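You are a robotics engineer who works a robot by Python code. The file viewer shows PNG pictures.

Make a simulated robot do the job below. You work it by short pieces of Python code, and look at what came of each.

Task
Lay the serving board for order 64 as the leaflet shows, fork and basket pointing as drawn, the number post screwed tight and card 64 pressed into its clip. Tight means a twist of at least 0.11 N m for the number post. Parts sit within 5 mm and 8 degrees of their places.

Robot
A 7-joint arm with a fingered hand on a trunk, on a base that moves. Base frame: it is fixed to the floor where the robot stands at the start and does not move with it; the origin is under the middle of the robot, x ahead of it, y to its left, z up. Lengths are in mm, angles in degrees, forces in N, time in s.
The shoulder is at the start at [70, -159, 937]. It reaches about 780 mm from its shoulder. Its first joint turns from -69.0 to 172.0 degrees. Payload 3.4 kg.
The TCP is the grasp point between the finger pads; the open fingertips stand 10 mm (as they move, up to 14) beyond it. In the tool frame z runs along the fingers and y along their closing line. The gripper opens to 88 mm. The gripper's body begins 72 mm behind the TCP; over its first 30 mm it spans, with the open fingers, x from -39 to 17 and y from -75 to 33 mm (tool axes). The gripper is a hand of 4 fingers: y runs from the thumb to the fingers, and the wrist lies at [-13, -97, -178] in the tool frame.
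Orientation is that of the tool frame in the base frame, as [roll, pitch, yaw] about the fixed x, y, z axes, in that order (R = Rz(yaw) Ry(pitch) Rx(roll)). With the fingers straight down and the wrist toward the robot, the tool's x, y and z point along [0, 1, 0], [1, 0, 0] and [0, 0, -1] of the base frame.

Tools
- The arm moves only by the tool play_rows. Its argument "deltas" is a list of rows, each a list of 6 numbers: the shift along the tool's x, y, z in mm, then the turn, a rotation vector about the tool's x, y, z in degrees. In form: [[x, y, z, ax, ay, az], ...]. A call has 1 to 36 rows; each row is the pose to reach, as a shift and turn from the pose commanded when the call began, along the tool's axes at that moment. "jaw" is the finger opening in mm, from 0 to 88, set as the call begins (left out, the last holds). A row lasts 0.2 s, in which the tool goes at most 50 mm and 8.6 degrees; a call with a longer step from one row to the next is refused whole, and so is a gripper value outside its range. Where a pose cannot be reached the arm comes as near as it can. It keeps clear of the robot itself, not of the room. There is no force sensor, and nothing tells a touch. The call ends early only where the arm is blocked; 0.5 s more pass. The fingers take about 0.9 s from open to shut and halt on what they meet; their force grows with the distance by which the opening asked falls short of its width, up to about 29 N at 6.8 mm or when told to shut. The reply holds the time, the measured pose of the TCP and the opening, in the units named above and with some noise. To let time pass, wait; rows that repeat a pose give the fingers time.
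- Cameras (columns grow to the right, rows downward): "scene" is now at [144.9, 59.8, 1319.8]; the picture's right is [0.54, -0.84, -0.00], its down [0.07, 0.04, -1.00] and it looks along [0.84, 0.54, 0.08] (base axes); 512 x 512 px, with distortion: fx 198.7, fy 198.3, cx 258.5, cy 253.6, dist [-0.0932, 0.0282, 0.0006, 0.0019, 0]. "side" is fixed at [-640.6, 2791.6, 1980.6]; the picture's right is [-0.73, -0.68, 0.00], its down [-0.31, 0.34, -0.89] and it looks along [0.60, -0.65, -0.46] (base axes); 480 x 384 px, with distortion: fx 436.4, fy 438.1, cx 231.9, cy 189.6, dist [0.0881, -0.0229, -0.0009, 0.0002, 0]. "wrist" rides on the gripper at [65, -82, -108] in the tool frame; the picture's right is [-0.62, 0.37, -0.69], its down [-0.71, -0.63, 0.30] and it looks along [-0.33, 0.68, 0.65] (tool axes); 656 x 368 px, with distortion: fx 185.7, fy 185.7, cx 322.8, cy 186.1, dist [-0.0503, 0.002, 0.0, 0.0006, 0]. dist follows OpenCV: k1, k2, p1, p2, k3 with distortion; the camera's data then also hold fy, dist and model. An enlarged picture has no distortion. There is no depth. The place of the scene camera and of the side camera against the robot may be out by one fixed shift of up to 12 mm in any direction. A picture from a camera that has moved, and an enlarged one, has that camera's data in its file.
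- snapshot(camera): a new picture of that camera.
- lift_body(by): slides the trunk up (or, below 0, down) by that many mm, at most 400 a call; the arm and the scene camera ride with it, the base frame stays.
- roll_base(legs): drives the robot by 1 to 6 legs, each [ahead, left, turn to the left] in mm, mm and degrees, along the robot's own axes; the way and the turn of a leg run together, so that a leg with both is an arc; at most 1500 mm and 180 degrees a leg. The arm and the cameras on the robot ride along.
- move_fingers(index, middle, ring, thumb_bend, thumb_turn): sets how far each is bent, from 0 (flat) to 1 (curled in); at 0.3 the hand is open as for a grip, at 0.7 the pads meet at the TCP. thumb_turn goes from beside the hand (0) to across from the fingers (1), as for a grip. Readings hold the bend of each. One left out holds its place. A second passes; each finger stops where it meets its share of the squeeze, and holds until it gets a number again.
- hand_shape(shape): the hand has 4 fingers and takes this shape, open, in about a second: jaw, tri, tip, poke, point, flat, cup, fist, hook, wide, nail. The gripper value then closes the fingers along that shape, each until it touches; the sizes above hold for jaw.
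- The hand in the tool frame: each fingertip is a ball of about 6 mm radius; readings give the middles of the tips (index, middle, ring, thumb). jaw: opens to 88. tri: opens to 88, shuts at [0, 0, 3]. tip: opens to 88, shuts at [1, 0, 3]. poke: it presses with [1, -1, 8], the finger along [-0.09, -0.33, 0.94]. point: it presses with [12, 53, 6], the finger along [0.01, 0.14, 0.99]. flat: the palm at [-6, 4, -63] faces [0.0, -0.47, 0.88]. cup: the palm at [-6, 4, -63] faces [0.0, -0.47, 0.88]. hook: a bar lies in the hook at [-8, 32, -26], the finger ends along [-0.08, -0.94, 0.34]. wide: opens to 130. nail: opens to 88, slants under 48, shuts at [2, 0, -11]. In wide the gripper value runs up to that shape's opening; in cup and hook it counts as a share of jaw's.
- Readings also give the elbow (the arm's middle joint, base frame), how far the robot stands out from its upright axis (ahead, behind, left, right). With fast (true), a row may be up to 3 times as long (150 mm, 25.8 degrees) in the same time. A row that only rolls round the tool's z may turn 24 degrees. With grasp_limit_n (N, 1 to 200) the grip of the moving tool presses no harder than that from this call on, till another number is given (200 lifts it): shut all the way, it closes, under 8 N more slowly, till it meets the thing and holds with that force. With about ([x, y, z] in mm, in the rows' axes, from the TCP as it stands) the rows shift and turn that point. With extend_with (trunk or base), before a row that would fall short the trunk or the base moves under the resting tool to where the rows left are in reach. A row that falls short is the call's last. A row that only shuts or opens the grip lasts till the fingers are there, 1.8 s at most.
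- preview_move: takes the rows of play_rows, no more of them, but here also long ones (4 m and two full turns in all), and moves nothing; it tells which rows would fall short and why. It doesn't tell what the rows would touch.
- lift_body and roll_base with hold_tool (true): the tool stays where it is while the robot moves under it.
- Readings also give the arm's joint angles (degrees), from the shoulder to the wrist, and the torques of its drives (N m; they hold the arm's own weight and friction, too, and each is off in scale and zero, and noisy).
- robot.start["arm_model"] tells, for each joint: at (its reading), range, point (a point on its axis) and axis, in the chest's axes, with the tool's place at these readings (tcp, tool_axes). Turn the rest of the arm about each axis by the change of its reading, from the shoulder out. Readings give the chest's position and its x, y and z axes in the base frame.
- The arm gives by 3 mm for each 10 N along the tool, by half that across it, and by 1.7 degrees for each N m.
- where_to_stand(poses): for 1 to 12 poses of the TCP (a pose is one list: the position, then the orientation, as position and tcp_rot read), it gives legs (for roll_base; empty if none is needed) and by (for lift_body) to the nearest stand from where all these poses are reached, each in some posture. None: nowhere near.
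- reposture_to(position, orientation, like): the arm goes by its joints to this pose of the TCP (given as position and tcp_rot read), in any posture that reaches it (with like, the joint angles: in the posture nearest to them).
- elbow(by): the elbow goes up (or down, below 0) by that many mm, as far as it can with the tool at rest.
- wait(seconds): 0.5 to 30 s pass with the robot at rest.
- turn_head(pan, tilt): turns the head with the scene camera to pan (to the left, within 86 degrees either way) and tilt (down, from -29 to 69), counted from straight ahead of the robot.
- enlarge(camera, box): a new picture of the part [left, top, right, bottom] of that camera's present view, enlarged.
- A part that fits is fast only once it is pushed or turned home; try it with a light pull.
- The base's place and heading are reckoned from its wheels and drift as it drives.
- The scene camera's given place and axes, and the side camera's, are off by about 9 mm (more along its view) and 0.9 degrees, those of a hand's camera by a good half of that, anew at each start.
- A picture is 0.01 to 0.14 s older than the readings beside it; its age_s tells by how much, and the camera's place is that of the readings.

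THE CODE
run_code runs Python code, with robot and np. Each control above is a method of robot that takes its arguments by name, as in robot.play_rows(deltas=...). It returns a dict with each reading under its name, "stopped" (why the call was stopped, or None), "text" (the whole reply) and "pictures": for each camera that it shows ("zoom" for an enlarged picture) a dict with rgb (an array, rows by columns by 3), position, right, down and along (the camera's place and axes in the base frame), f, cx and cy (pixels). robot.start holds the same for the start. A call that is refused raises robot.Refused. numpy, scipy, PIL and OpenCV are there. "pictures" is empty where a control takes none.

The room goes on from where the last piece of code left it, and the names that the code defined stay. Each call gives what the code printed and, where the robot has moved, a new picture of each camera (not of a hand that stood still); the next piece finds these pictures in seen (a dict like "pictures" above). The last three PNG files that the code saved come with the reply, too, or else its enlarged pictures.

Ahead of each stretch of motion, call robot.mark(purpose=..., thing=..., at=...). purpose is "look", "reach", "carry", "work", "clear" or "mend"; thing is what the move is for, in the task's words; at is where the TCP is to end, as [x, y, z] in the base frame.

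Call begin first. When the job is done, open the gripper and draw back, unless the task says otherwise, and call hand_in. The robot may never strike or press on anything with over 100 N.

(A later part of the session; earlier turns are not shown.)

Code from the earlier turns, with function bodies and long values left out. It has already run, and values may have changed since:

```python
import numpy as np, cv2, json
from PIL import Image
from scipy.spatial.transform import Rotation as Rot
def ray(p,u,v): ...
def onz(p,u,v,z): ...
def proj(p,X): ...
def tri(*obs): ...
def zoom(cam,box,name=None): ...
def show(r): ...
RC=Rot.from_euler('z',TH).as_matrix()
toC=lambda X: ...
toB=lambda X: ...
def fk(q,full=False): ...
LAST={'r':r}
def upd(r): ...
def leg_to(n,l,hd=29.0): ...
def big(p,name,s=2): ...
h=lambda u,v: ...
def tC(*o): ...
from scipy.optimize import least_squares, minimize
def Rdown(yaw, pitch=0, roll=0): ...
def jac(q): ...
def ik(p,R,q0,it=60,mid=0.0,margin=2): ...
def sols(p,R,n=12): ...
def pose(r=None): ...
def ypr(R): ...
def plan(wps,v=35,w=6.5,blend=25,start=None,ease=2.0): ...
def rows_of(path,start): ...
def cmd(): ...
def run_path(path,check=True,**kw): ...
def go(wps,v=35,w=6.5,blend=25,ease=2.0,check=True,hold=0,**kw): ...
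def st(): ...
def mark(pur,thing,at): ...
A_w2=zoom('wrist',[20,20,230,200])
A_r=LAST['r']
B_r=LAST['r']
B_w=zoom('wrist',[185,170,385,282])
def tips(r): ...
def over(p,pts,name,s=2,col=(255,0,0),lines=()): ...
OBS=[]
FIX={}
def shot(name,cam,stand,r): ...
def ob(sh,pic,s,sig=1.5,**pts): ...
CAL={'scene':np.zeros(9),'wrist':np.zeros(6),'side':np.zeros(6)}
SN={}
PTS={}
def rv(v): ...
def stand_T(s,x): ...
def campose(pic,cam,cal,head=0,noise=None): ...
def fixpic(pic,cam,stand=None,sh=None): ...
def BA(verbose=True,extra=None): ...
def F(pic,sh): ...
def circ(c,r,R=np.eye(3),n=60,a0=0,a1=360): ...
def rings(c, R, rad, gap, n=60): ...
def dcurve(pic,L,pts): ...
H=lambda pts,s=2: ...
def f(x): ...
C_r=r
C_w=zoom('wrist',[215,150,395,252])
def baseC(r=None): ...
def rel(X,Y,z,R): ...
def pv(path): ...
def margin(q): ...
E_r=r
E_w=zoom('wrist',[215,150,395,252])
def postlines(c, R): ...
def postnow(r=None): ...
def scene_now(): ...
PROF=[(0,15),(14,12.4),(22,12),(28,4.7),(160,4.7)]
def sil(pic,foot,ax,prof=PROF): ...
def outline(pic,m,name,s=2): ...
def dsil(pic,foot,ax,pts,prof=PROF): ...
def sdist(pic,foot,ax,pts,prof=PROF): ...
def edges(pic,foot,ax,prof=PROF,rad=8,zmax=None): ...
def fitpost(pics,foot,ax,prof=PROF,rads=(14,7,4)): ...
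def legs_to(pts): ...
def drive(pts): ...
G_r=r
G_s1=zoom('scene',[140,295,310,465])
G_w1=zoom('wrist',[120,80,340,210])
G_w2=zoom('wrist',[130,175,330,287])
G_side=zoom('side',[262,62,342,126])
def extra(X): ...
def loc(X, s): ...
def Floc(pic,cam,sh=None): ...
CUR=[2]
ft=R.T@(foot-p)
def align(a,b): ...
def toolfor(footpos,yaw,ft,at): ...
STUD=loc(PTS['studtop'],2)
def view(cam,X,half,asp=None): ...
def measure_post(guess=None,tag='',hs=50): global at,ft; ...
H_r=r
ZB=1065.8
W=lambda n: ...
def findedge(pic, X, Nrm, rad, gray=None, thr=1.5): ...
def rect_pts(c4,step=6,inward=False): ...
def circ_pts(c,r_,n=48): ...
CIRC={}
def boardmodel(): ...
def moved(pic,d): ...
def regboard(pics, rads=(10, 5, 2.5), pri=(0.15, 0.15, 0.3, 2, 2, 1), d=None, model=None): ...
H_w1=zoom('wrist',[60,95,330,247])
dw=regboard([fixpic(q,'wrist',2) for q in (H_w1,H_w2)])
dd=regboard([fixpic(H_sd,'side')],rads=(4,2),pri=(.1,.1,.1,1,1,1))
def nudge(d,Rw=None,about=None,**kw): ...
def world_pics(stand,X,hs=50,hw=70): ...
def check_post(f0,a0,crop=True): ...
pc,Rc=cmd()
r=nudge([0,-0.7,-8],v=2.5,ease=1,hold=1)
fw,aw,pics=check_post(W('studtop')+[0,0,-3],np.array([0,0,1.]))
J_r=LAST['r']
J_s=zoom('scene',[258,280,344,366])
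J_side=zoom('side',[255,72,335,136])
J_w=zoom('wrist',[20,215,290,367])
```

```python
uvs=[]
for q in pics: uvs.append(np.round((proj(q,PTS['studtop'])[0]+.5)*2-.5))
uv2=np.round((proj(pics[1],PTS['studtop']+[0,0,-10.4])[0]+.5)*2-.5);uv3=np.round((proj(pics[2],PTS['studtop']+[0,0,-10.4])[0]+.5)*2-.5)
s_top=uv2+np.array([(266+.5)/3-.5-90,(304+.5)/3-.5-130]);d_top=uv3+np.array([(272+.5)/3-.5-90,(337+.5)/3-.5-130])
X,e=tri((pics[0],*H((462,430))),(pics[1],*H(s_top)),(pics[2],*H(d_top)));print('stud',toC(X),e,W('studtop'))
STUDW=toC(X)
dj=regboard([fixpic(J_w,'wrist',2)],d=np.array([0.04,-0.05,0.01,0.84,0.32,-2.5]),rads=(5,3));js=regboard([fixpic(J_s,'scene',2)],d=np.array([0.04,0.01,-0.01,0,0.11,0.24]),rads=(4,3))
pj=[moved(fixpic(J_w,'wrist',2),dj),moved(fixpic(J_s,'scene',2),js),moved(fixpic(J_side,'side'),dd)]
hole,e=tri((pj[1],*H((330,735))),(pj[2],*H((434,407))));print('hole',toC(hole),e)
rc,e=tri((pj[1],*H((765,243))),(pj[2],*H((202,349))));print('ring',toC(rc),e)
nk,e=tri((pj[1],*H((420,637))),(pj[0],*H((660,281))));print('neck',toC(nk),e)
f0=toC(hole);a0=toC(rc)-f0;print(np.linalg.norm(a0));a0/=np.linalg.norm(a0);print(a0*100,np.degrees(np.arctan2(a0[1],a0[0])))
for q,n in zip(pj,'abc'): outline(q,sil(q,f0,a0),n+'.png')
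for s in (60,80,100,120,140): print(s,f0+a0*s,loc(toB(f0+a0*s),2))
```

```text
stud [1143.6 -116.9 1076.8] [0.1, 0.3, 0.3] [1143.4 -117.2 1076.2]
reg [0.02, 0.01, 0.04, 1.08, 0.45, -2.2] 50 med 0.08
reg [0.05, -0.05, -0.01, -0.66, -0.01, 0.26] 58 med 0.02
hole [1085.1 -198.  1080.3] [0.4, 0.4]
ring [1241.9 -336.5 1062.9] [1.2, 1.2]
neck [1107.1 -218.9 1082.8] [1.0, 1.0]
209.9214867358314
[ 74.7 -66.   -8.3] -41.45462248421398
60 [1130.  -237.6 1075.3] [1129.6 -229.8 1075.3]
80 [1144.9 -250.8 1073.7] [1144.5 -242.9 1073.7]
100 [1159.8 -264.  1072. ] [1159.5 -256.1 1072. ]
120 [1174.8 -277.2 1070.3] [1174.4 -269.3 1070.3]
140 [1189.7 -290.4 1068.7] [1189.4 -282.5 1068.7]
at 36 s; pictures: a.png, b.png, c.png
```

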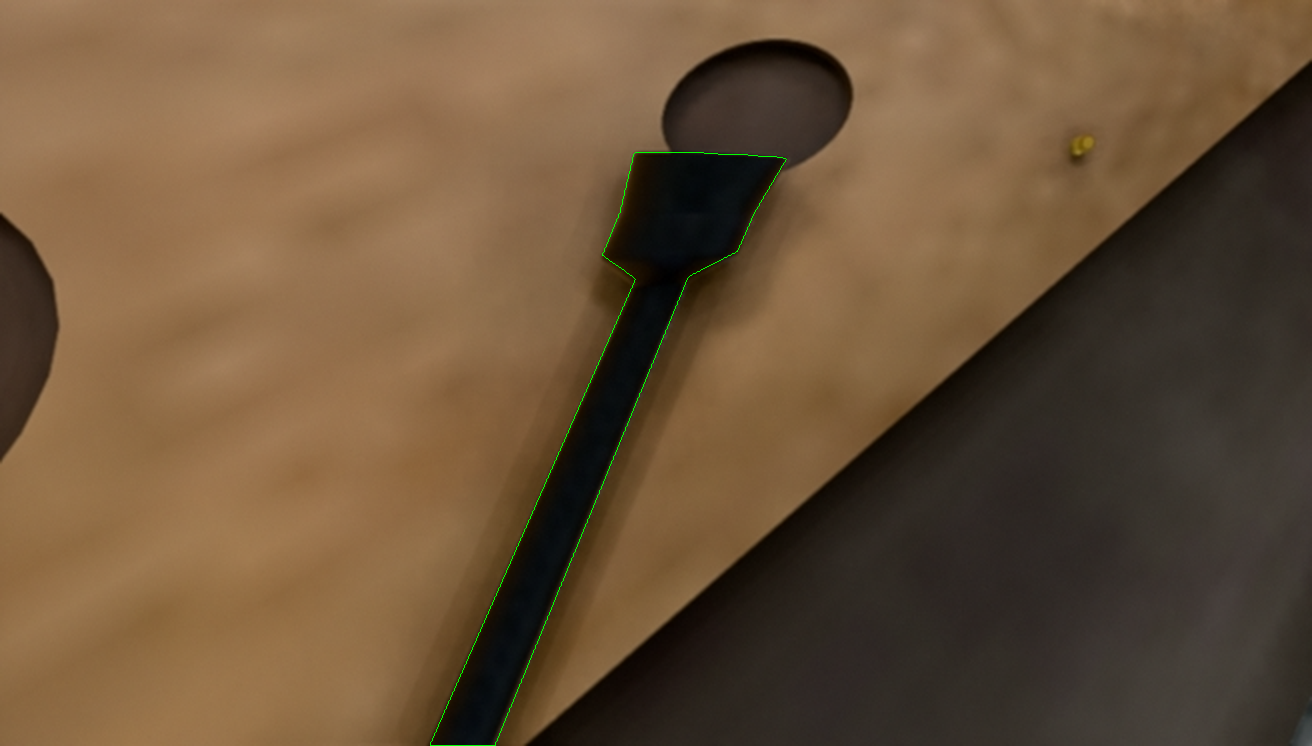

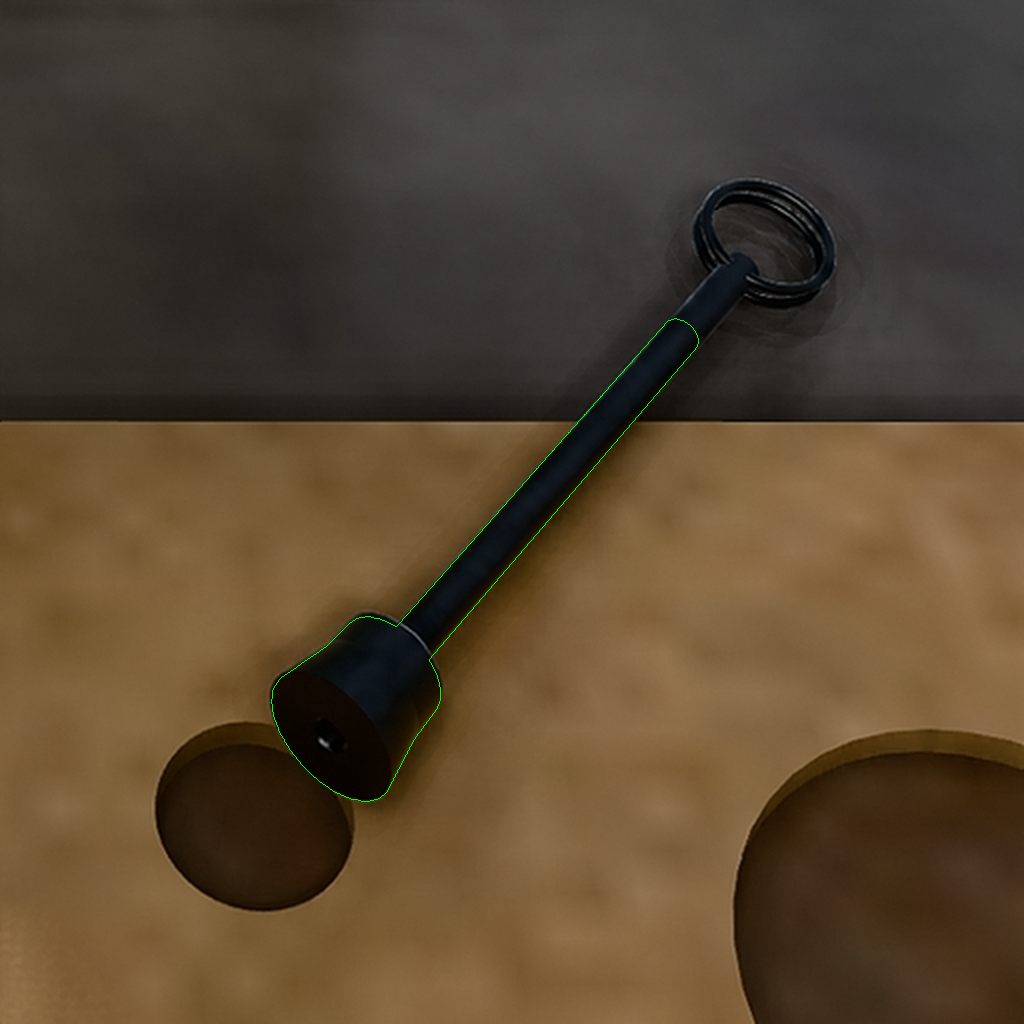

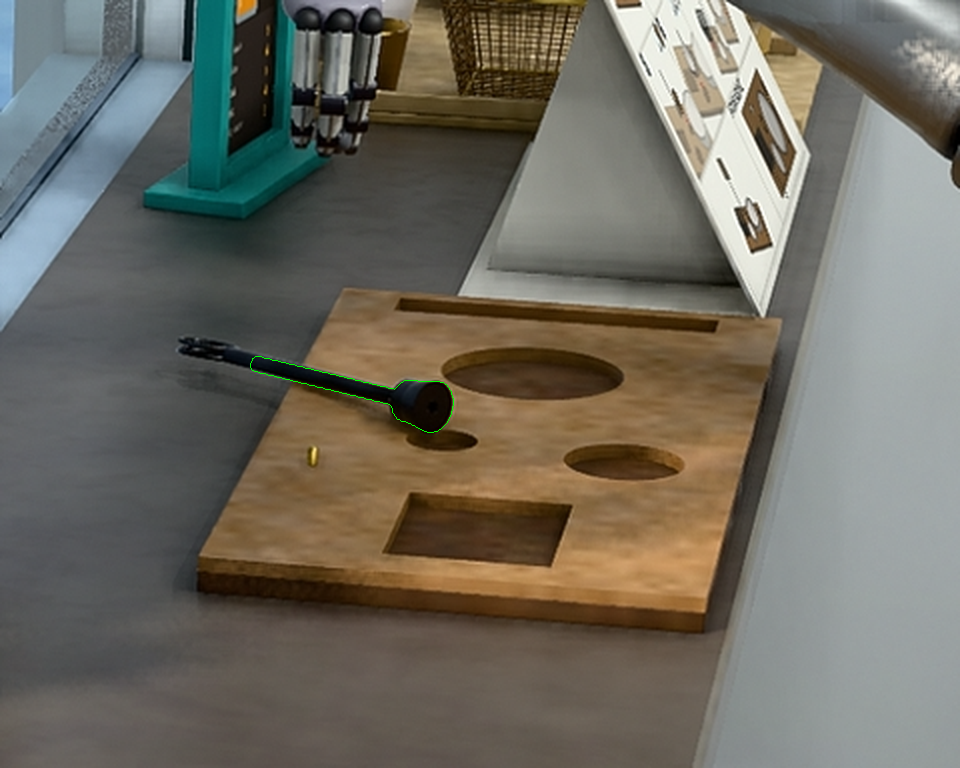

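```python
PTS['studtop']=toB(STUDW);STUD=loc(PTS['studtop'],2)
q_=pj[2];o,d=ray(q_,*H((197,589)));bl=PTS['bFL'];print('counter z',(o+d*((bl-o)[:2]@d[:2])/(d[:2]@d[:2]))[2])
def chest(r=None):
    r=r or LAST['r'];return np.array(r['chest position']),rv([0,0,r['robot x, y, heading'][2]])
def sim(path,q=None,r=None,mid=4,every=3,pr=True):
    r=r or LAST['r'];c,Rh=chest(r);q=np.array(r['joint angles'] if q is None else q,float);out=[]
    for i,(p,R) in enumerate(path):
        q,e,pts=ik(Rh.T@(toB(p)-c),Rh.T@RC@R,q,it=14 if mid else 30,mid=mid)
        el=toC(c+Rh@pts[3]);wr=toC(c+Rh@pts[5]);out.append((q,e,el,wr))
        if pr and (i%every==0 or i==len(path)-1): print(i,q.round(),round(e,1),'el',el.round(),'wr',wr.round())
    return out
print('check vs. earlier move');_=sim(plan([(pose(H_r)[0]+[-15,-15,25],Rdown(95)),pose(H_r)],20,5,25,pose(G_r),3),r=G_r,every=99);print(H_r['joint angles'],toC(H_r['elbow']))
fl=loc(toB(f0),2);al=loc(toB(f0+a0*100),2)-fl;al/=np.linalg.norm(al)
az=np.degrees(np.arctan2(al[1],al[0]));Rg=Rdown(az+90,0,10);print(Rg.round(2).tolist(),(Rg.T@al).round(3).tolist())
S0_=88;pg=fl+al*S0_;pg[2]=1075.9
at=Rg.T@al;ft=Rg.T@(fl-pg);print(pg,ft)
def upright(psi,at):
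    z=np.array([np.cos(np.radians(psi)),np.sin(np.radians(psi)),0]);x=np.array([0,0,-1.]);R=np.stack([x,np.cross(z,x),z],1)
    return align(R@at,[0,0,1])@R
def onstud(psi,dz):
    R=upright(psi,at);return STUD+[0,0,dz]-R@ft,R
path=plan([(pg+[0,0,50],Rg),(pg,Rg),(pg+[0,0,60],Rg),(onstud(-20,70)[0]+[0,-50,0],upright(-20,at)),onstud(40,15)]+[onstud(p_,0) for p_ in (60,30,0,-30,-60)],start=cmd())
_=sim(path)
print(pv(path[::2]))
```

```text
counter z 1047.2367761789505
check vs. earlier move
0 [151.  55.  75. 105. -49. -78.   6.] 0.0 el [ 818. -505. 1371.] wr [ 978. -303. 1512.]
14 [117.  25.  87.  65. -34. -87. -60.] 0.0 el [ 961. -381. 1334.] wr [1180. -213. 1434.]
[118.4, 24.9, 85.3, 65.3, -32.4, -87.0, -60.5] [ 956.7 -381.9 1339.2]
[[-0.74, 0.66, -0.13], [0.65, 0.75, 0.11], [0.17, 0.0, -0.98]] [-0.996, 0.0, -0.091]
[1150.5 -248.2 1075.9] [87.1  0.  10.9]
0 [118.  28.  84.  70. -32. -84. -59.] 0.0 el [ 957. -394. 1332.] wr [1178. -221. 1417.]
3 [119.  40.  78.  83. -36. -72. -47.] 0.0 el [ 932. -445. 1322.] wr [1160. -269. 1379.]
6 [122.  50.  70.  93. -44. -62. -31.] 0.0 el [ 902. -484. 1311.] wr [1139. -313. 1339.]
9 [124.  57.  61. 101. -54. -54. -14.] 0.0 el [ 876. -509. 1301.] wr [1120. -347. 1299.]
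12 [125.  58.  61. 101. -55. -53. -13.] 0.0 el [ 873. -511. 1300.] wr [1118. -349. 1297.]
15 [133.  57.  60. 111. -71. -49.  -4.] 0.0 el [ 862. -509. 1321.] wr [1077. -309. 1327.]
18 [138.  55.  59. 122. -94. -46.   8.] 0.0 el [ 856. -504. 1339.] wr [1030. -268. 1331.]
21 [ 140.   52.   60.  131. -118.  -50.   19.] 0.0 el [ 859. -494. 1350.] wr [ 990. -233. 1319.]
24 [ 137.   49.   61.  137. -140.  -58.   25.] 0.0 el [ 873. -481. 1355.] wr [ 959. -207. 1296.]
27 [ 134.   44.   60.  141. -160.  -67.   24.] 0.0 el [ 891. -466. 1356.] wr [ 943. -191. 1265.]
30 [  71.   58.  117.  141. -159.  -49.  -20.] 0.0 el [ 892. -510. 1171.] wr [ 962. -236. 1246.]
33 [  76.   65.  108.  133. -137.  -17.  -41.] 0.0 el [ 865. -531. 1190.] wr [1003. -275. 1229.]
36 [ 130.   54.   42.  120. -127.   27.  -41.] 0.0 el [ 877. -502. 1315.] wr [1060. -297. 1211.]
39 [ 129.   41.   34.  102. -137.   57.  -31.] 0.0 el [ 913. -458. 1335.] wr [1126. -312. 1196.]
42 [ 132.   46.   33.  114. -125.   40.  -42.] 0.0 el [ 893. -478. 1336.] wr [1081. -302. 1193.]
45 [ 121.   57.   51.  129.  -68.   16. -102.] 0.0 el [ 880. -511. 1287.] wr [1020. -271. 1193.]
48 [ 136.   38.   37.  138.  -22.   48. -127.] 0.0 el [ 901. -446. 1366.] wr [ 973. -220. 1193.]
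51 [ 136.   21.   44.  138.    6.   72. -131.] 0.0 el [ 924. -370. 1394.] wr [ 946. -157. 1193.]
54 [ 134.    7.   53.  129.   31.   89. -131.] 0.0 el [ 939. -301. 1396.] wr [ 941.  -88. 1193.]
57 [ 131.   -4.   56.  115.   50.  100. -131.] 0.0 el [ 942. -243. 1386.] wr [ 959.  -22. 1193.]
59 [ 132.   -8.   55.  109.   57.  101. -130.] 0.0 el [ 938. -224. 1384.] wr [ 970.   -3. 1193.]
would fall short: row 26, 27, 28, 29, 30 (row 26: joint 3, 5 at its end (1 is at the shoulder); short by 1.0 mm and 8.0 degrees; another posture of the arm reaches the last pose; with extend_with the robot looks for a place from which the rows are in reach)
at 36 s; pictures: scene, wrist, side
```

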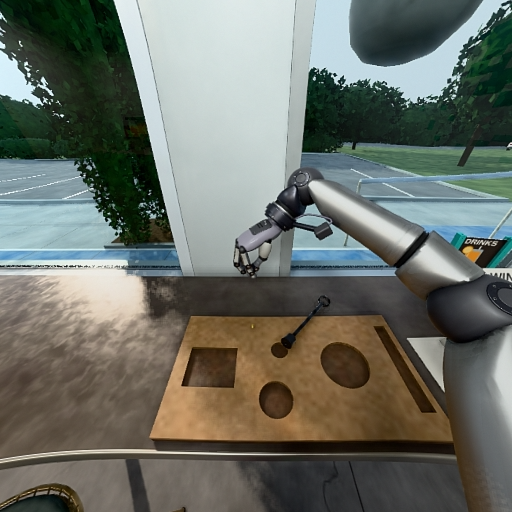

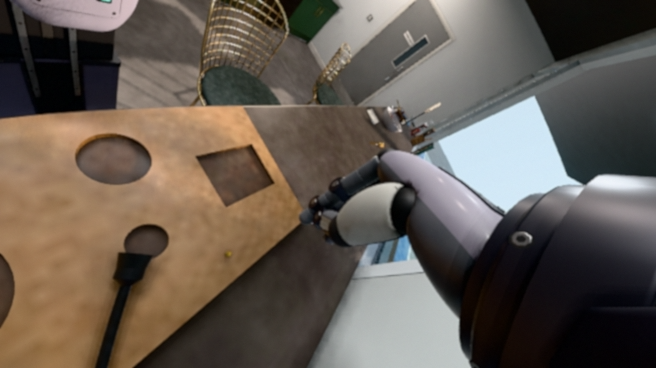

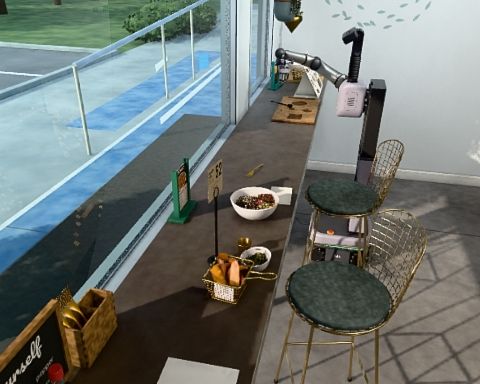

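```python
mark('mend','number post',pg)
r=go([(pg+[0,0,70],Rg),(pg+[0,0,22],Rg)],jaw=32,v=28,ease=2.5)
print(r['fingertips']);K_r=r
K_w=view('wrist',pg,80);K_s=view('scene',pg,50);K_d=view('side',pg,40)
L=[toB(circ(fl+al*s,4.7,align(np.array([0,0,1.]),al))) for s in(40,65,88,110,135,160)]
over(Floc(K_w,'wrist'),tips(r),'a.png',lines=L);over(Floc(K_s,'scene'),tips(r),'b.png',lines=L);over(Floc(K_d,'side'),tips(r),'c.png',lines=L)
```

```text
t 39.1 TCP [1150.7 -247.4 1098. ] ypr [48.5  0.1  9.8] w 29.1 q [122.0, 57.6, 59.5, 102.2, -56.7, -49.4, -13.1] elbow [ 876.9 -510.1 1292.1] base [ 649.7 -130. ] 29.3 trunk 2.0
[[4.7, 21.6, 3.9], [-8.6, 22.6, 2.5], [-22.5, 21.7, 0.7], [0.0, -23.5, 3.5]]
at 39 s; pictures: scene, wrist, side, a.png, b.png, c.png
```

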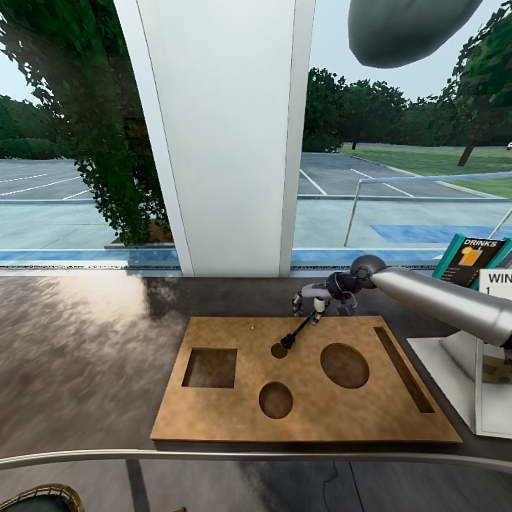

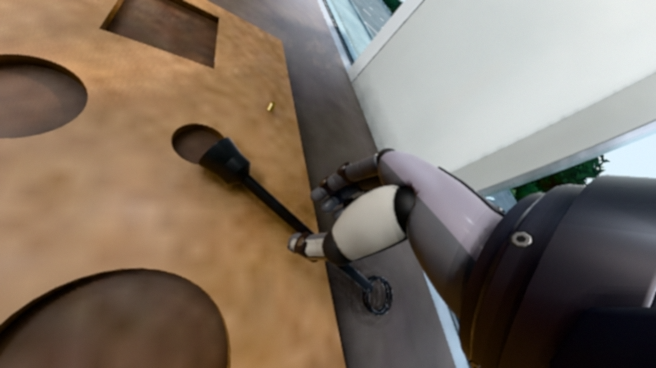

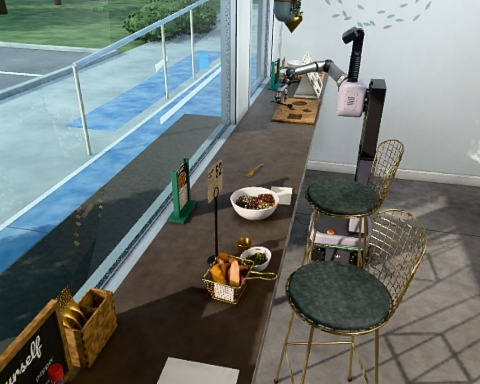

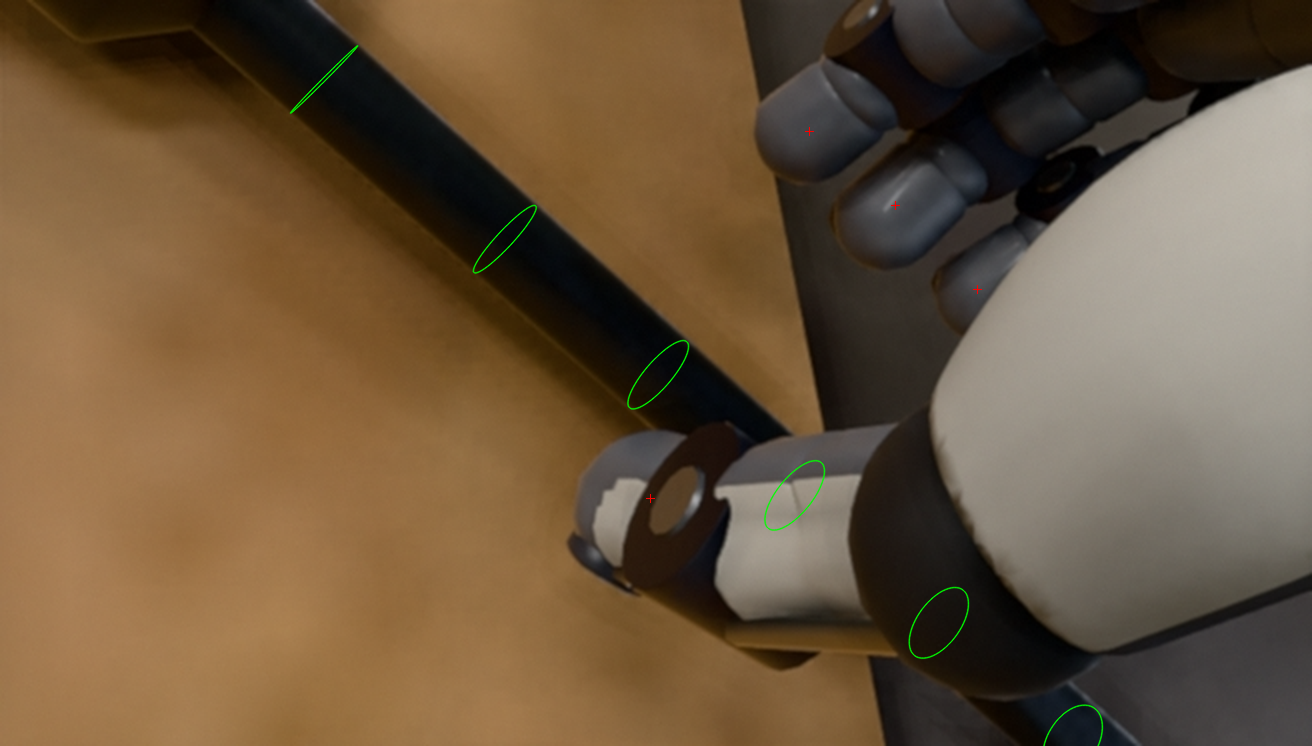

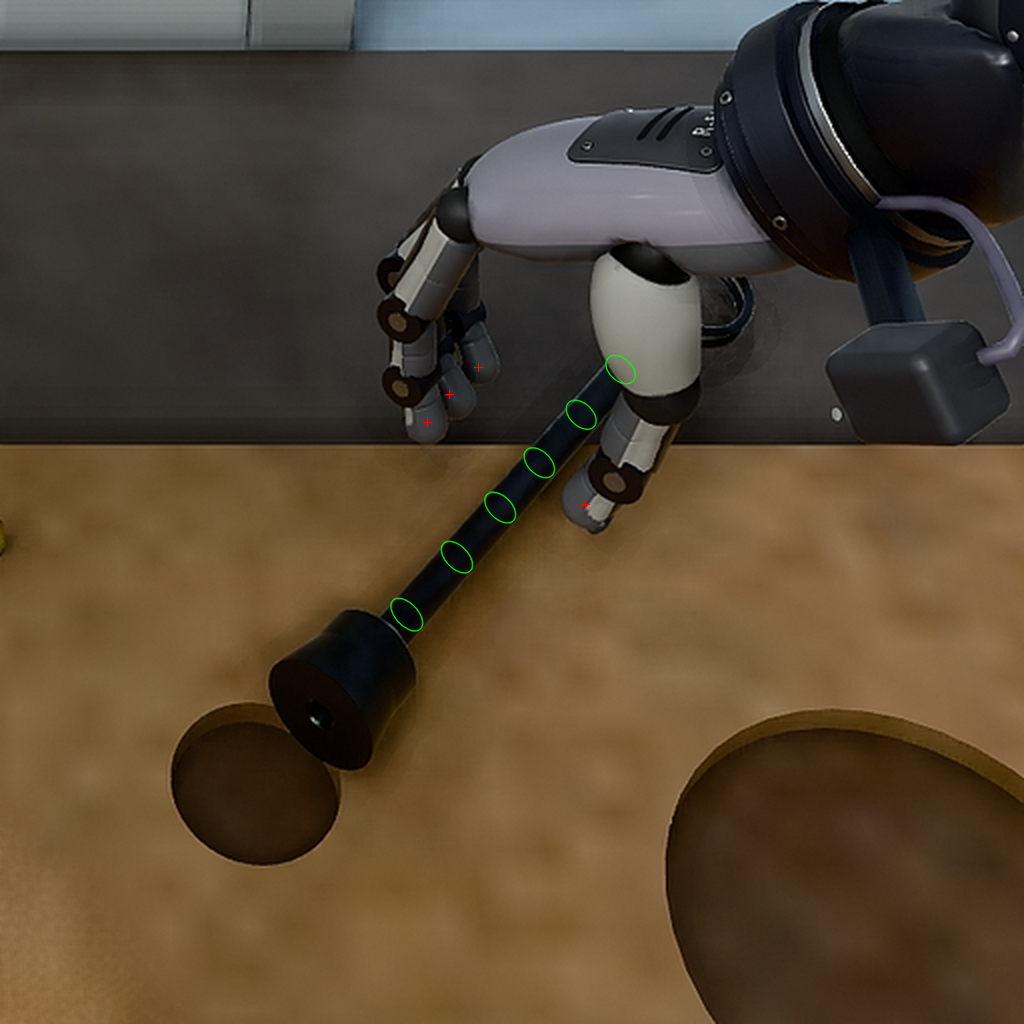

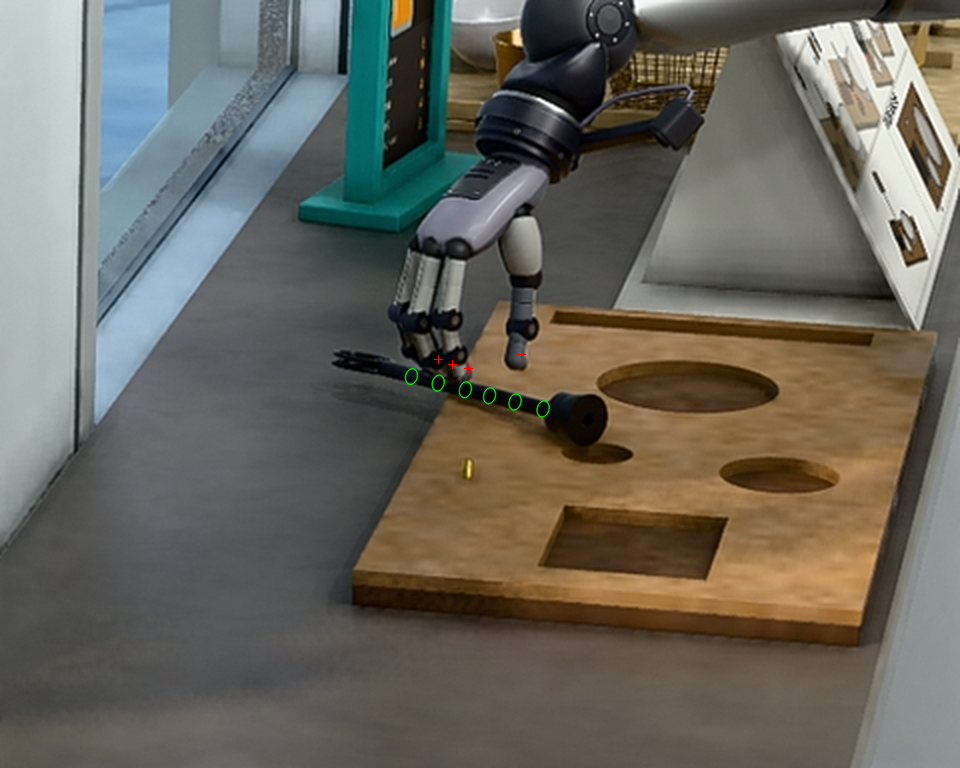

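```python
def hand_true(stand=None,rads=(10,5,2.5),boxes=([0,0,330,185],[0,183,330,367])):
    # pose of the tool in the world (counter coords), from the wrist camera against the board
    stand=stand or CUR[0]
    ws=[fixpic(zoom('wrist',b),'wrist',stand) for b in boxes]
    d=regboard(ws,rads=rads,pri=(.25,.25,.4,3,3,3));q=moved(ws[0],d)
    Rc=np.stack([q['right'],q['down'],q['along']],1)
    Rt=Rc@CAMT[1].T;pt=q['position']-Rt@CAMT[0]
    return toC(pt),RC.T@Rt,d
def camt(pic,r):
    o,R=campose(pic,'wrist',CAL['wrist']);p,Rt=pose(r);Rt=RC@Rt;return Rt.T@(o-toB(p)),Rt.T@R
cs=[camt(a,b) for a,b in((A_w2,A_r),(B_w,B_r),(C_w,C_r),(E_w,E_r),(G_w1,G_r),(H_w1,H_r),(K_w,K_r))]
print([c[0].round(1).tolist() for c in cs]);Rm=Rot.from_matrix(np.array([c[1] for c in cs])).mean().as_matrix();print([np.degrees(Rot.from_matrix(c[1]@Rm.T).as_rotvec()).round(2).tolist() for c in cs])
CAMT=(np.mean([c[0] for c in cs],0),Rm)
pt,Rt,d=hand_true();print(loc(toB(pt),2),ypr(Rt),pose()[0],cmd()[0])
```

```text
[[61.2, -83.8, -110.1], [60.8, -83.3, -110.6], [60.7, -83.7, -110.5], [60.8, -83.0, -109.4], [60.6, -83.6, -110.2], [61.2, -83.4, -110.1], [60.6, -83.7, -109.0]]
[[0.04, -0.02, 0.01], [-0.03, -0.01, -0.04], [0.01, 0.05, 0.03], [0.07, 0.08, 0.11], [0.03, -0.01, 0.03], [-0.06, -0.14, 0.06], [-0.04, 0.04, -0.2]]
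reg [0.13, 0.08, -0.15, 2.87, 0.35, -2.5] 107 med 0.05
[1153.3 -248.1 1094.7] [48.5 -0.1  9.9] [1150.7 -247.4 1098. ] [1150.5 -248.2 1097.9]
at 39 s; pictures: 148_zoom.png, 149_zoom.png
```

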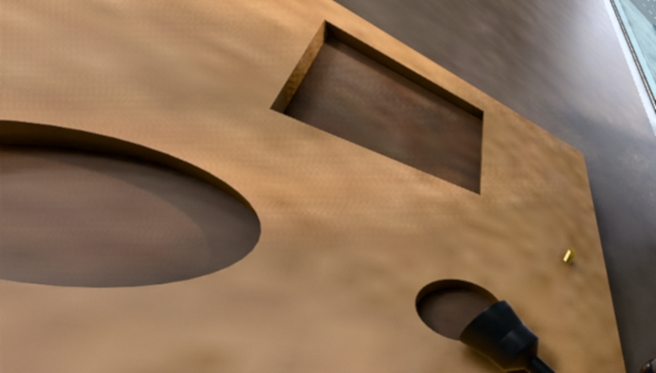

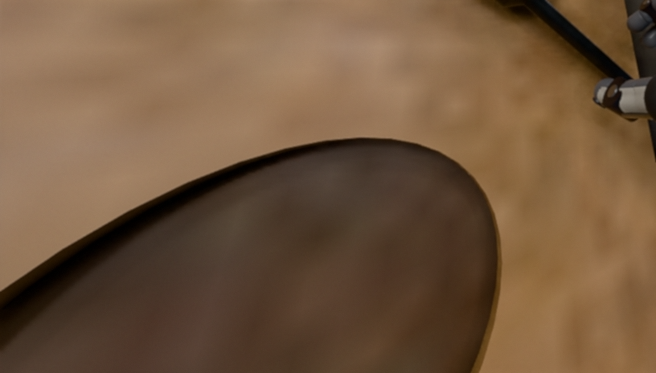

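```python
for nm,c in CIRC.items(): PTS['c_'+nm]=toB([c[0],c[1],ZB])
BP=['bNL','bNR','bFL','bFR','kFL','kFR','kNL','kNR','sFL','sFR','sNR','sNL','c_cup','c_small','c_big']
def pseudo(sh,raw,reg,keys,sig=0.6):
    for k in keys:
        u,v=proj(reg,PTS[k])[0];OBS.append((k,sh,raw,u,v,sig))
for sh,raw,keys in [('Gs',G_s1,['c_cup','c_small','c_big','sNL']),('Gw',G_w2,['c_cup','c_small','c_big'])]: pseudo(sh,raw,F(raw,sh),keys)
pseudo('side',G_side,moved(fixpic(G_side,'side'),dd),['c_cup','c_small','c_big','sNL'])
shot('Hw','wrist',2,H_r);pseudo('Hw',H_w1,moved(fixpic(H_w1,'wrist',2),dw),['kFL','kFR','kNL','kNR','bFL','c_cup','c_small'])
shot('Jw','wrist',2,J_r);pseudo('Jw',J_w,pics[0] if False else moved(fixpic(J_w,'wrist',2),np.array([0.04,-0.05,0.01,0.84,0.32,-2.5])),['kFL','kFR','kNL','kNR','bFL','c_cup','c_small','studtop'])
K_w2=zoom('wrist',[0,0,330,185]);shot('Kw','wrist',2,K_r);pseudo('Kw',K_w2,moved(fixpic(K_w2,'wrist',2),d),['kFL','kFR','kNL','kNR','bFL','c_cup','c_small','c_big'])
shot('Ks','scene',2,K_r);K_s2=zoom('scene',[170,290,380,450]);dks=regboard([fixpic(K_s2,'scene',2)]);pseudo('Ks',K_s2,moved(fixpic(K_s2,'scene',2),dks),['kFL','kFR','kNL','kNR','bFL','c_cup','c_small','c_big'])
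for i,X in enumerate(tips(K_r)): FIX['tK%d'%i]=(X,2,0.8)
ob('Ks',K_s,2,2,tK0=(425,421),tK1=(453,397),tK2=(479,361),tK3=(587,505));ob('Kw',K_w,2,4,tK0=(808,130),tK1=(886,216))
ob('side',K_d,2,2,tK3=(516,358),tK0=(461,370))
OBS[:]=[o for o in OBS if not(o[0]=='bNL' and o[1]=='side')]
postW=(f0.copy(),a0.copy());old={k:W(k) for k in BP}
ex0=extra
def extra(X): return ex0(X)+[(X[k][2]-X['bNL'][2])/.2 for k in('sNL','c_cup','c_small','c_big')]
sd=BA(extra=extra)
def refresh_board():
    global ZB,STUD
    ZB=float(np.mean([PTS[k][2] for k in BP]))
    for k in BP: PTS[k][2]=ZB
    for nm in CIRC: CIRC[nm]=np.r_[W('c_'+nm)[:2],CIRC[nm][2]]
    STUD=loc(PTS['studtop'],CUR[0])
refresh_board();scl=np.linalg.norm(W('bNL')-W('bFR'))/np.linalg.norm(old['bNL']-old['bFR'])
for nm in CIRC: CIRC[nm][2]*=scl
print('ZB',ZB,'scale',scl,'stud',STUD,{k:v.round(2).tolist() for k,v in SN.items()})
cs=[camt(a,b) for a,b in((A_w2,A_r),(B_w,B_r),(C_w,C_r),(E_w,E_r),(G_w1,G_r),(H_w1,H_r),(K_w,K_r))]
CAMT=(np.mean([c[0] for c in cs],0),Rot.from_matrix(np.array([c[1] for c in cs])).mean().as_matrix())
pt,Rt,d=hand_true();print(loc(toB(pt),2),ypr(Rt),pose()[0],cmd()[0])
K_w3=zoom('wrist',[160,110,420,340]);big(K_w3,'a.png')
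```

```text
reg [0.0, -0.01, -0.05, -0.26, 0.38, 0.37] 190 med 0.03
rms 0.52 [('leafTR', 'As', [-1.2, -3.3])]
{'scene': [-0.5, 0.31, 0.32, -3.81, 3.99, 3.23, -7.15, 1.43, -6.33], 'wrist': [0.08, 0.2, 0.02, 3.52, 2.91, -0.45], 'side': [-0.38, 0.13, 0.01, 14.5, 0.24, -22.31]} 
sd [0.08, 0.1, 0.07, 3.2, 4.17, 1.98, 2.32, 3.28, 3.94, 0.08, 0.08, 0.08, 0.41, 0.38, 0.44, 0.07, 0.13, 0.11, 8.67, 3.53, 8.03] 
 {0: [2.44, -12.04, 0.21], 2: [6.58, -9.45, -0.07]}
ZB 1068.9726406644033 scale 0.99190014289528 stud [1140.7 -109.3 1079. ] {'0s': [-0.0, -0.01, 0.01, -0.02, -0.01, 0.02], '0s2': [-0.04, 0.01, -0.01, 0.02, 0.0, 0.03], 'As': [0.05, -0.01, -0.05, 0.2, 0.11, -0.01], 'Aw': [0.03, -0.04, -0.01, 0.34, 0.01, 0.08], 'Bw': [-0.04, 0.08, -0.01, -0.39, -0.04, 0.1], 'Cw': [0.01, -0.01, 0.04, -0.09, -0.19, 0.03], 'Ew': [0.02, -0.09, 0.01, 0.01, -0.04, 0.3], 'Gs': [-0.01, 0.02, 0.03, -0.14, -0.08, -0.12], 'Gw': [-0.01, 0.05, 0.02, -0.31, -0.12, 0.14], 'Hw': [-0.02, -0.05, -0.01, 0.12, -0.05, -0.12], 'Jw': [-0.04, 0.01, 0.02, -0.28, -0.02, -0.51], 'Kw': [0.06, -0.03, -0.09, 0.44, 0.37, -0.1], 'Ks': [-0.0, 0.02, -0.0, -0.09, -0.03, 0.06]}
reg [0.08, 0.07, -0.09, 0.76, 0.23, -0.34] 106 med 0.03
[1151.3 -247.2 1096.8] [48.5 -0.   9.9] [1150.7 -247.4 1098. ] [1150.5 -248.2 1097.9]
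at 39 s; pictures: a.png
```

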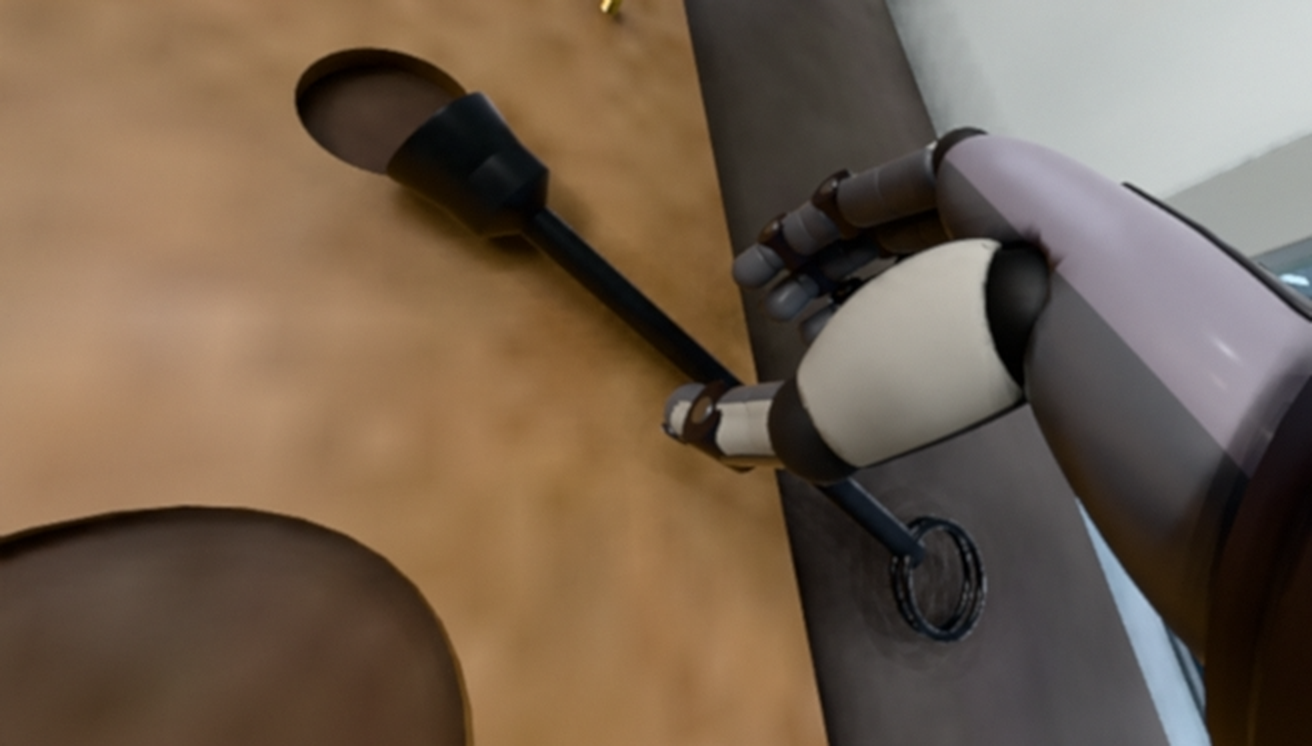

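```python
qw=moved(fixpic(K_w3,'wrist',2),d);qs=F(K_s,'Ks')
fo=np.mean([W(k) for k in BP],0)+(postW[0]-np.mean([old[k] for k in BP],0))*scl
def fitgen(pics,f0,a0,rads=(8,5,3),prof=PROF):
    Rb=align(np.array([0,0,1.]),a0);x=np.r_[f0,0,0]
    for rad in rads:
        A=lambda y:Rb@np.r_[y[3:],100]
        E=[edges(p,x[:3],A(x),prof,rad) for p in pics]
        f=lambda y:np.concatenate([sdist(p,y[:3],A(y),e,prof)*np.linalg.norm(toC(p['position'])-y[:3])/p['f'] for p,e in zip(pics,E)])
        res=least_squares(lambda dd_:f(x+dd_-1),np.ones(5),loss='cauchy',f_scale=0.4,diff_step=0.05);x=x+res.x-1
    a=A(x);print('fit',x,[len(e) for e in E],np.median(abs(res.fun)).round(2));return x[:3],a/np.linalg.norm(a)
f1,a1=fitgen([qw,qs],fo,postW[1],prof=PROF[:-1]+[(105,4.7)]);print(fo,f1,a1*100,postW[1]*100)
gw=f1+a1*88;print('axis at grip',gw,'above board',gw[2]-ZB,'hand',pt)
dlt=np.r_[gw[:2]-pt[:2],ZB+10.2-pt[2]];print(dlt)
mark('mend','number post',cmd()[0]+dlt)
r=nudge(dlt,v=8,ease=1.5,hold=1);print(r['fingertips'],r['joint torques'],cmd()[0])
pt,Rt,d=hand_true();print(pt,ypr(Rt),'tips above board',[(pt+Rt@np.array(t))[2]-ZB for t in r['fingertips']],'axis in tool',Rt.T@(gw-pt))
big(view('wrist',pose()[0],60),'a.png');big(view('side',pose()[0],40),'b.png')
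```

```text
fit [1084.  -201.9 1083.7    1.3   -0.8] [71, 77] 0.31
[1083.7 -201.6 1083.4] [1084.  -201.9 1083.7] [ 74.8 -65.7  -9.8] [ 74.7 -66.   -8.3]
axis at grip [1149.8 -259.7 1075. ] above board 6.0656474869254 hand [1152.4 -259.3 1096.8]
[ -2.6  -0.4 -17.6]
t 40.2 TCP [1148.6 -247.7 1081.9] ypr [48.6  0.   9.7] w 29.3 q [120.9, 58.1, 58.1, 103.5, -57.9, -47.0, -13.4] elbow [ 875.2 -513.  1291.2] base [ 649.7 -130. ] 29.3 trunk 2.0
[[4.7, 21.6, 3.9], [-8.6, 22.6, 2.5], [-22.5, 21.7, 0.7], [0.0, -23.5, 3.5]] [7.66, -3.62, 7.23, -0.77, 0.11, 0.1, 0.08] [1147.9 -248.6 1080.3]
reg [0.1, 0.03, 0.07, 0.35, 0.39, -2.91] 98 med 0.03
[1150.  -259.8 1080.2] [48.5 -0.1  9.8] tips above board [np.float64(8.19356387334301), np.float64(7.309947687890144), np.float64(6.713499038310829), np.float64(7.673741776800625)] axis in tool [-0.6 -0.1  5.1]
at 40 s; pictures: scene, wrist, side, a.png, b.png
```

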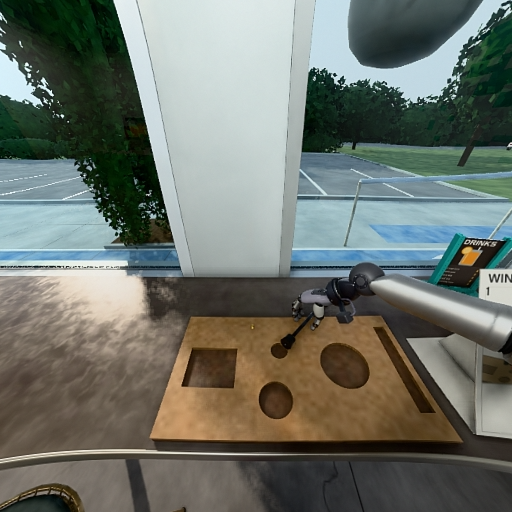

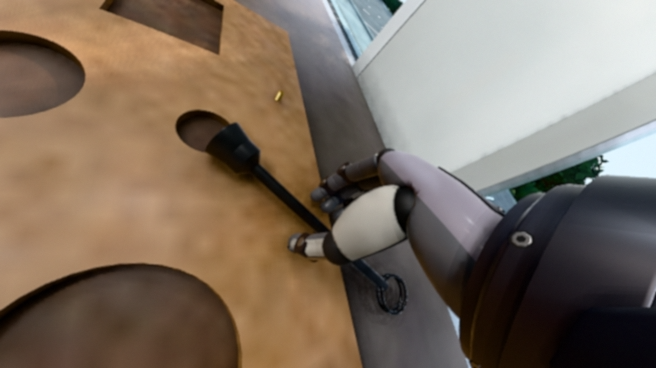

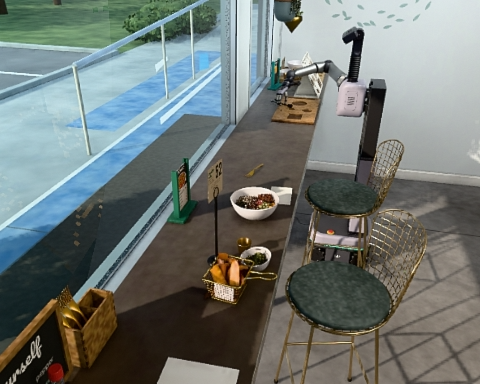

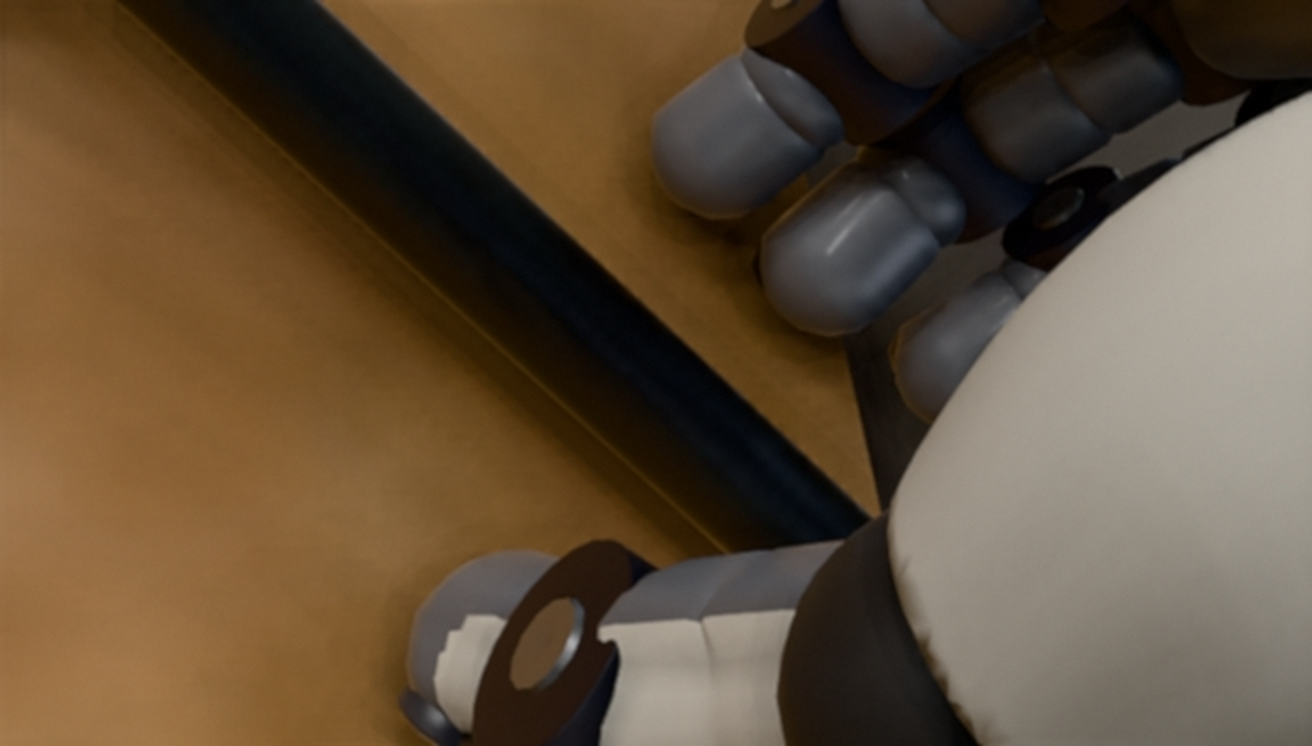

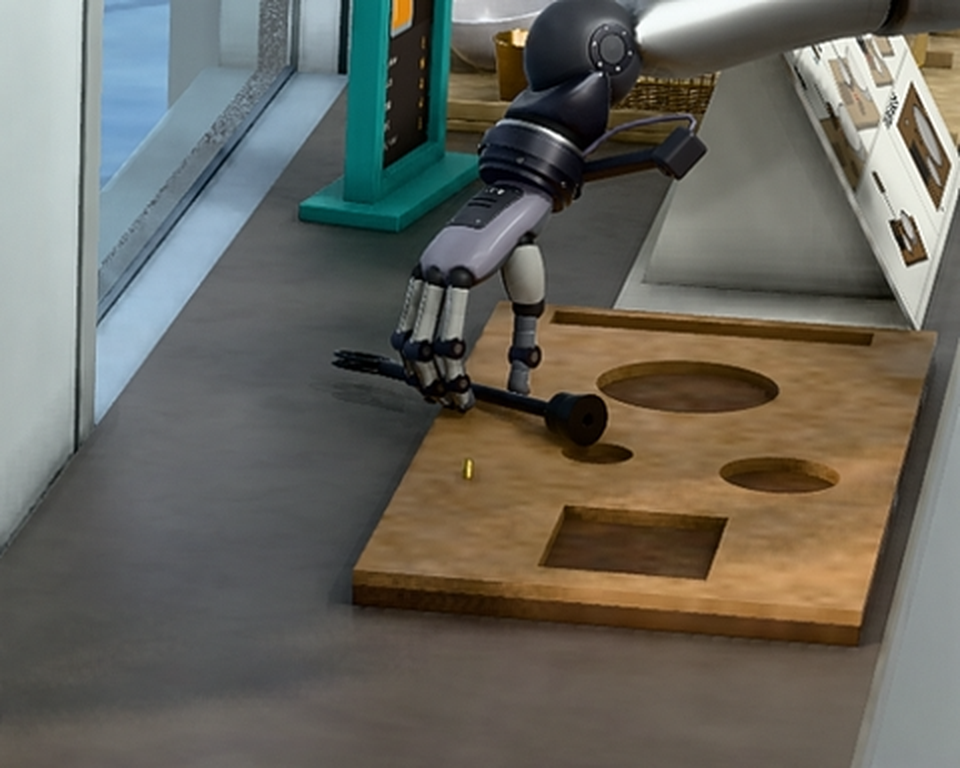

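```python
print(K_r['joint torques'])
r=upd(robot.play_rows(deltas=[[0,0,0,0,0,0]],jaw=0,grasp_limit_n=16));st();print(r['fingertips'],r['bend'],r['joint torques'])
def post_in_hand(f0,a0,hw=125,hs=55,prof=None):
    prof=prof or PROF[:-1]+[(72,4.7)]
    p,R=pose();raw=[view('wrist',f0+a0*55,hw),view('scene',f0+a0*90,hs)]
    pics=[Floc(raw[0],'wrist'),Floc(raw[1],'scene')]
    f,a=fitgen(pics,f0,a0,rads=(14,8,4),prof=prof)
    ft,at=R.T@(f-p),R.T@a
    print('foot in tool',ft,'axis',at*100,'stem at fingers',[(ft+at*(x-ft[0])/at[0]).round(1).tolist() for x in (5,-9,-23)])
    for q,n in zip(pics,'ab'): outline(q,sil(q,f,a,PROF[:-1]+[(185,4.7)]),n+'.png')
    return ft,at
ft,at=post_in_hand(loc(toB(f1),2),a1)
```

```text
[9.56, -3.64, 8.74, -1.24, 0.11, 0.58, 0.1]
t 41.9 TCP [1148.  -247.8 1081.9] ypr [48.7 -0.1  9.8] w 5.8 q [120.9, 58.2, 58.1, 103.5, -57.9, -47.0, -13.5] elbow [ 875.2 -513.  1291.2] base [ 649.7 -130. ] 29.3 trunk 2.0
[[5.1, 8.8, 3.0], [-8.5, 9.1, 3.2], [-23.7, 9.1, -0.5], [1.2, -7.9, 1.9]] [0.67, 0.67, 0.68, 0.68, 1.0] [7.54, -3.66, 7.34, -1.16, 0.07, 0.11, 0.06]
fit [1084.9 -187.2 1085.2   -3.9   -1.5] [92, 53] 0.21
foot in tool [86.7  3.9 11.7] axis [-99.5  -3.7  -9.2] stem at fingers [[5.0, 0.9, 4.1], [-9.0, 0.4, 2.8], [-23.0, -0.1, 1.5]]
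at 42 s; pictures: scene, wrist, side, a.png, b.png
```

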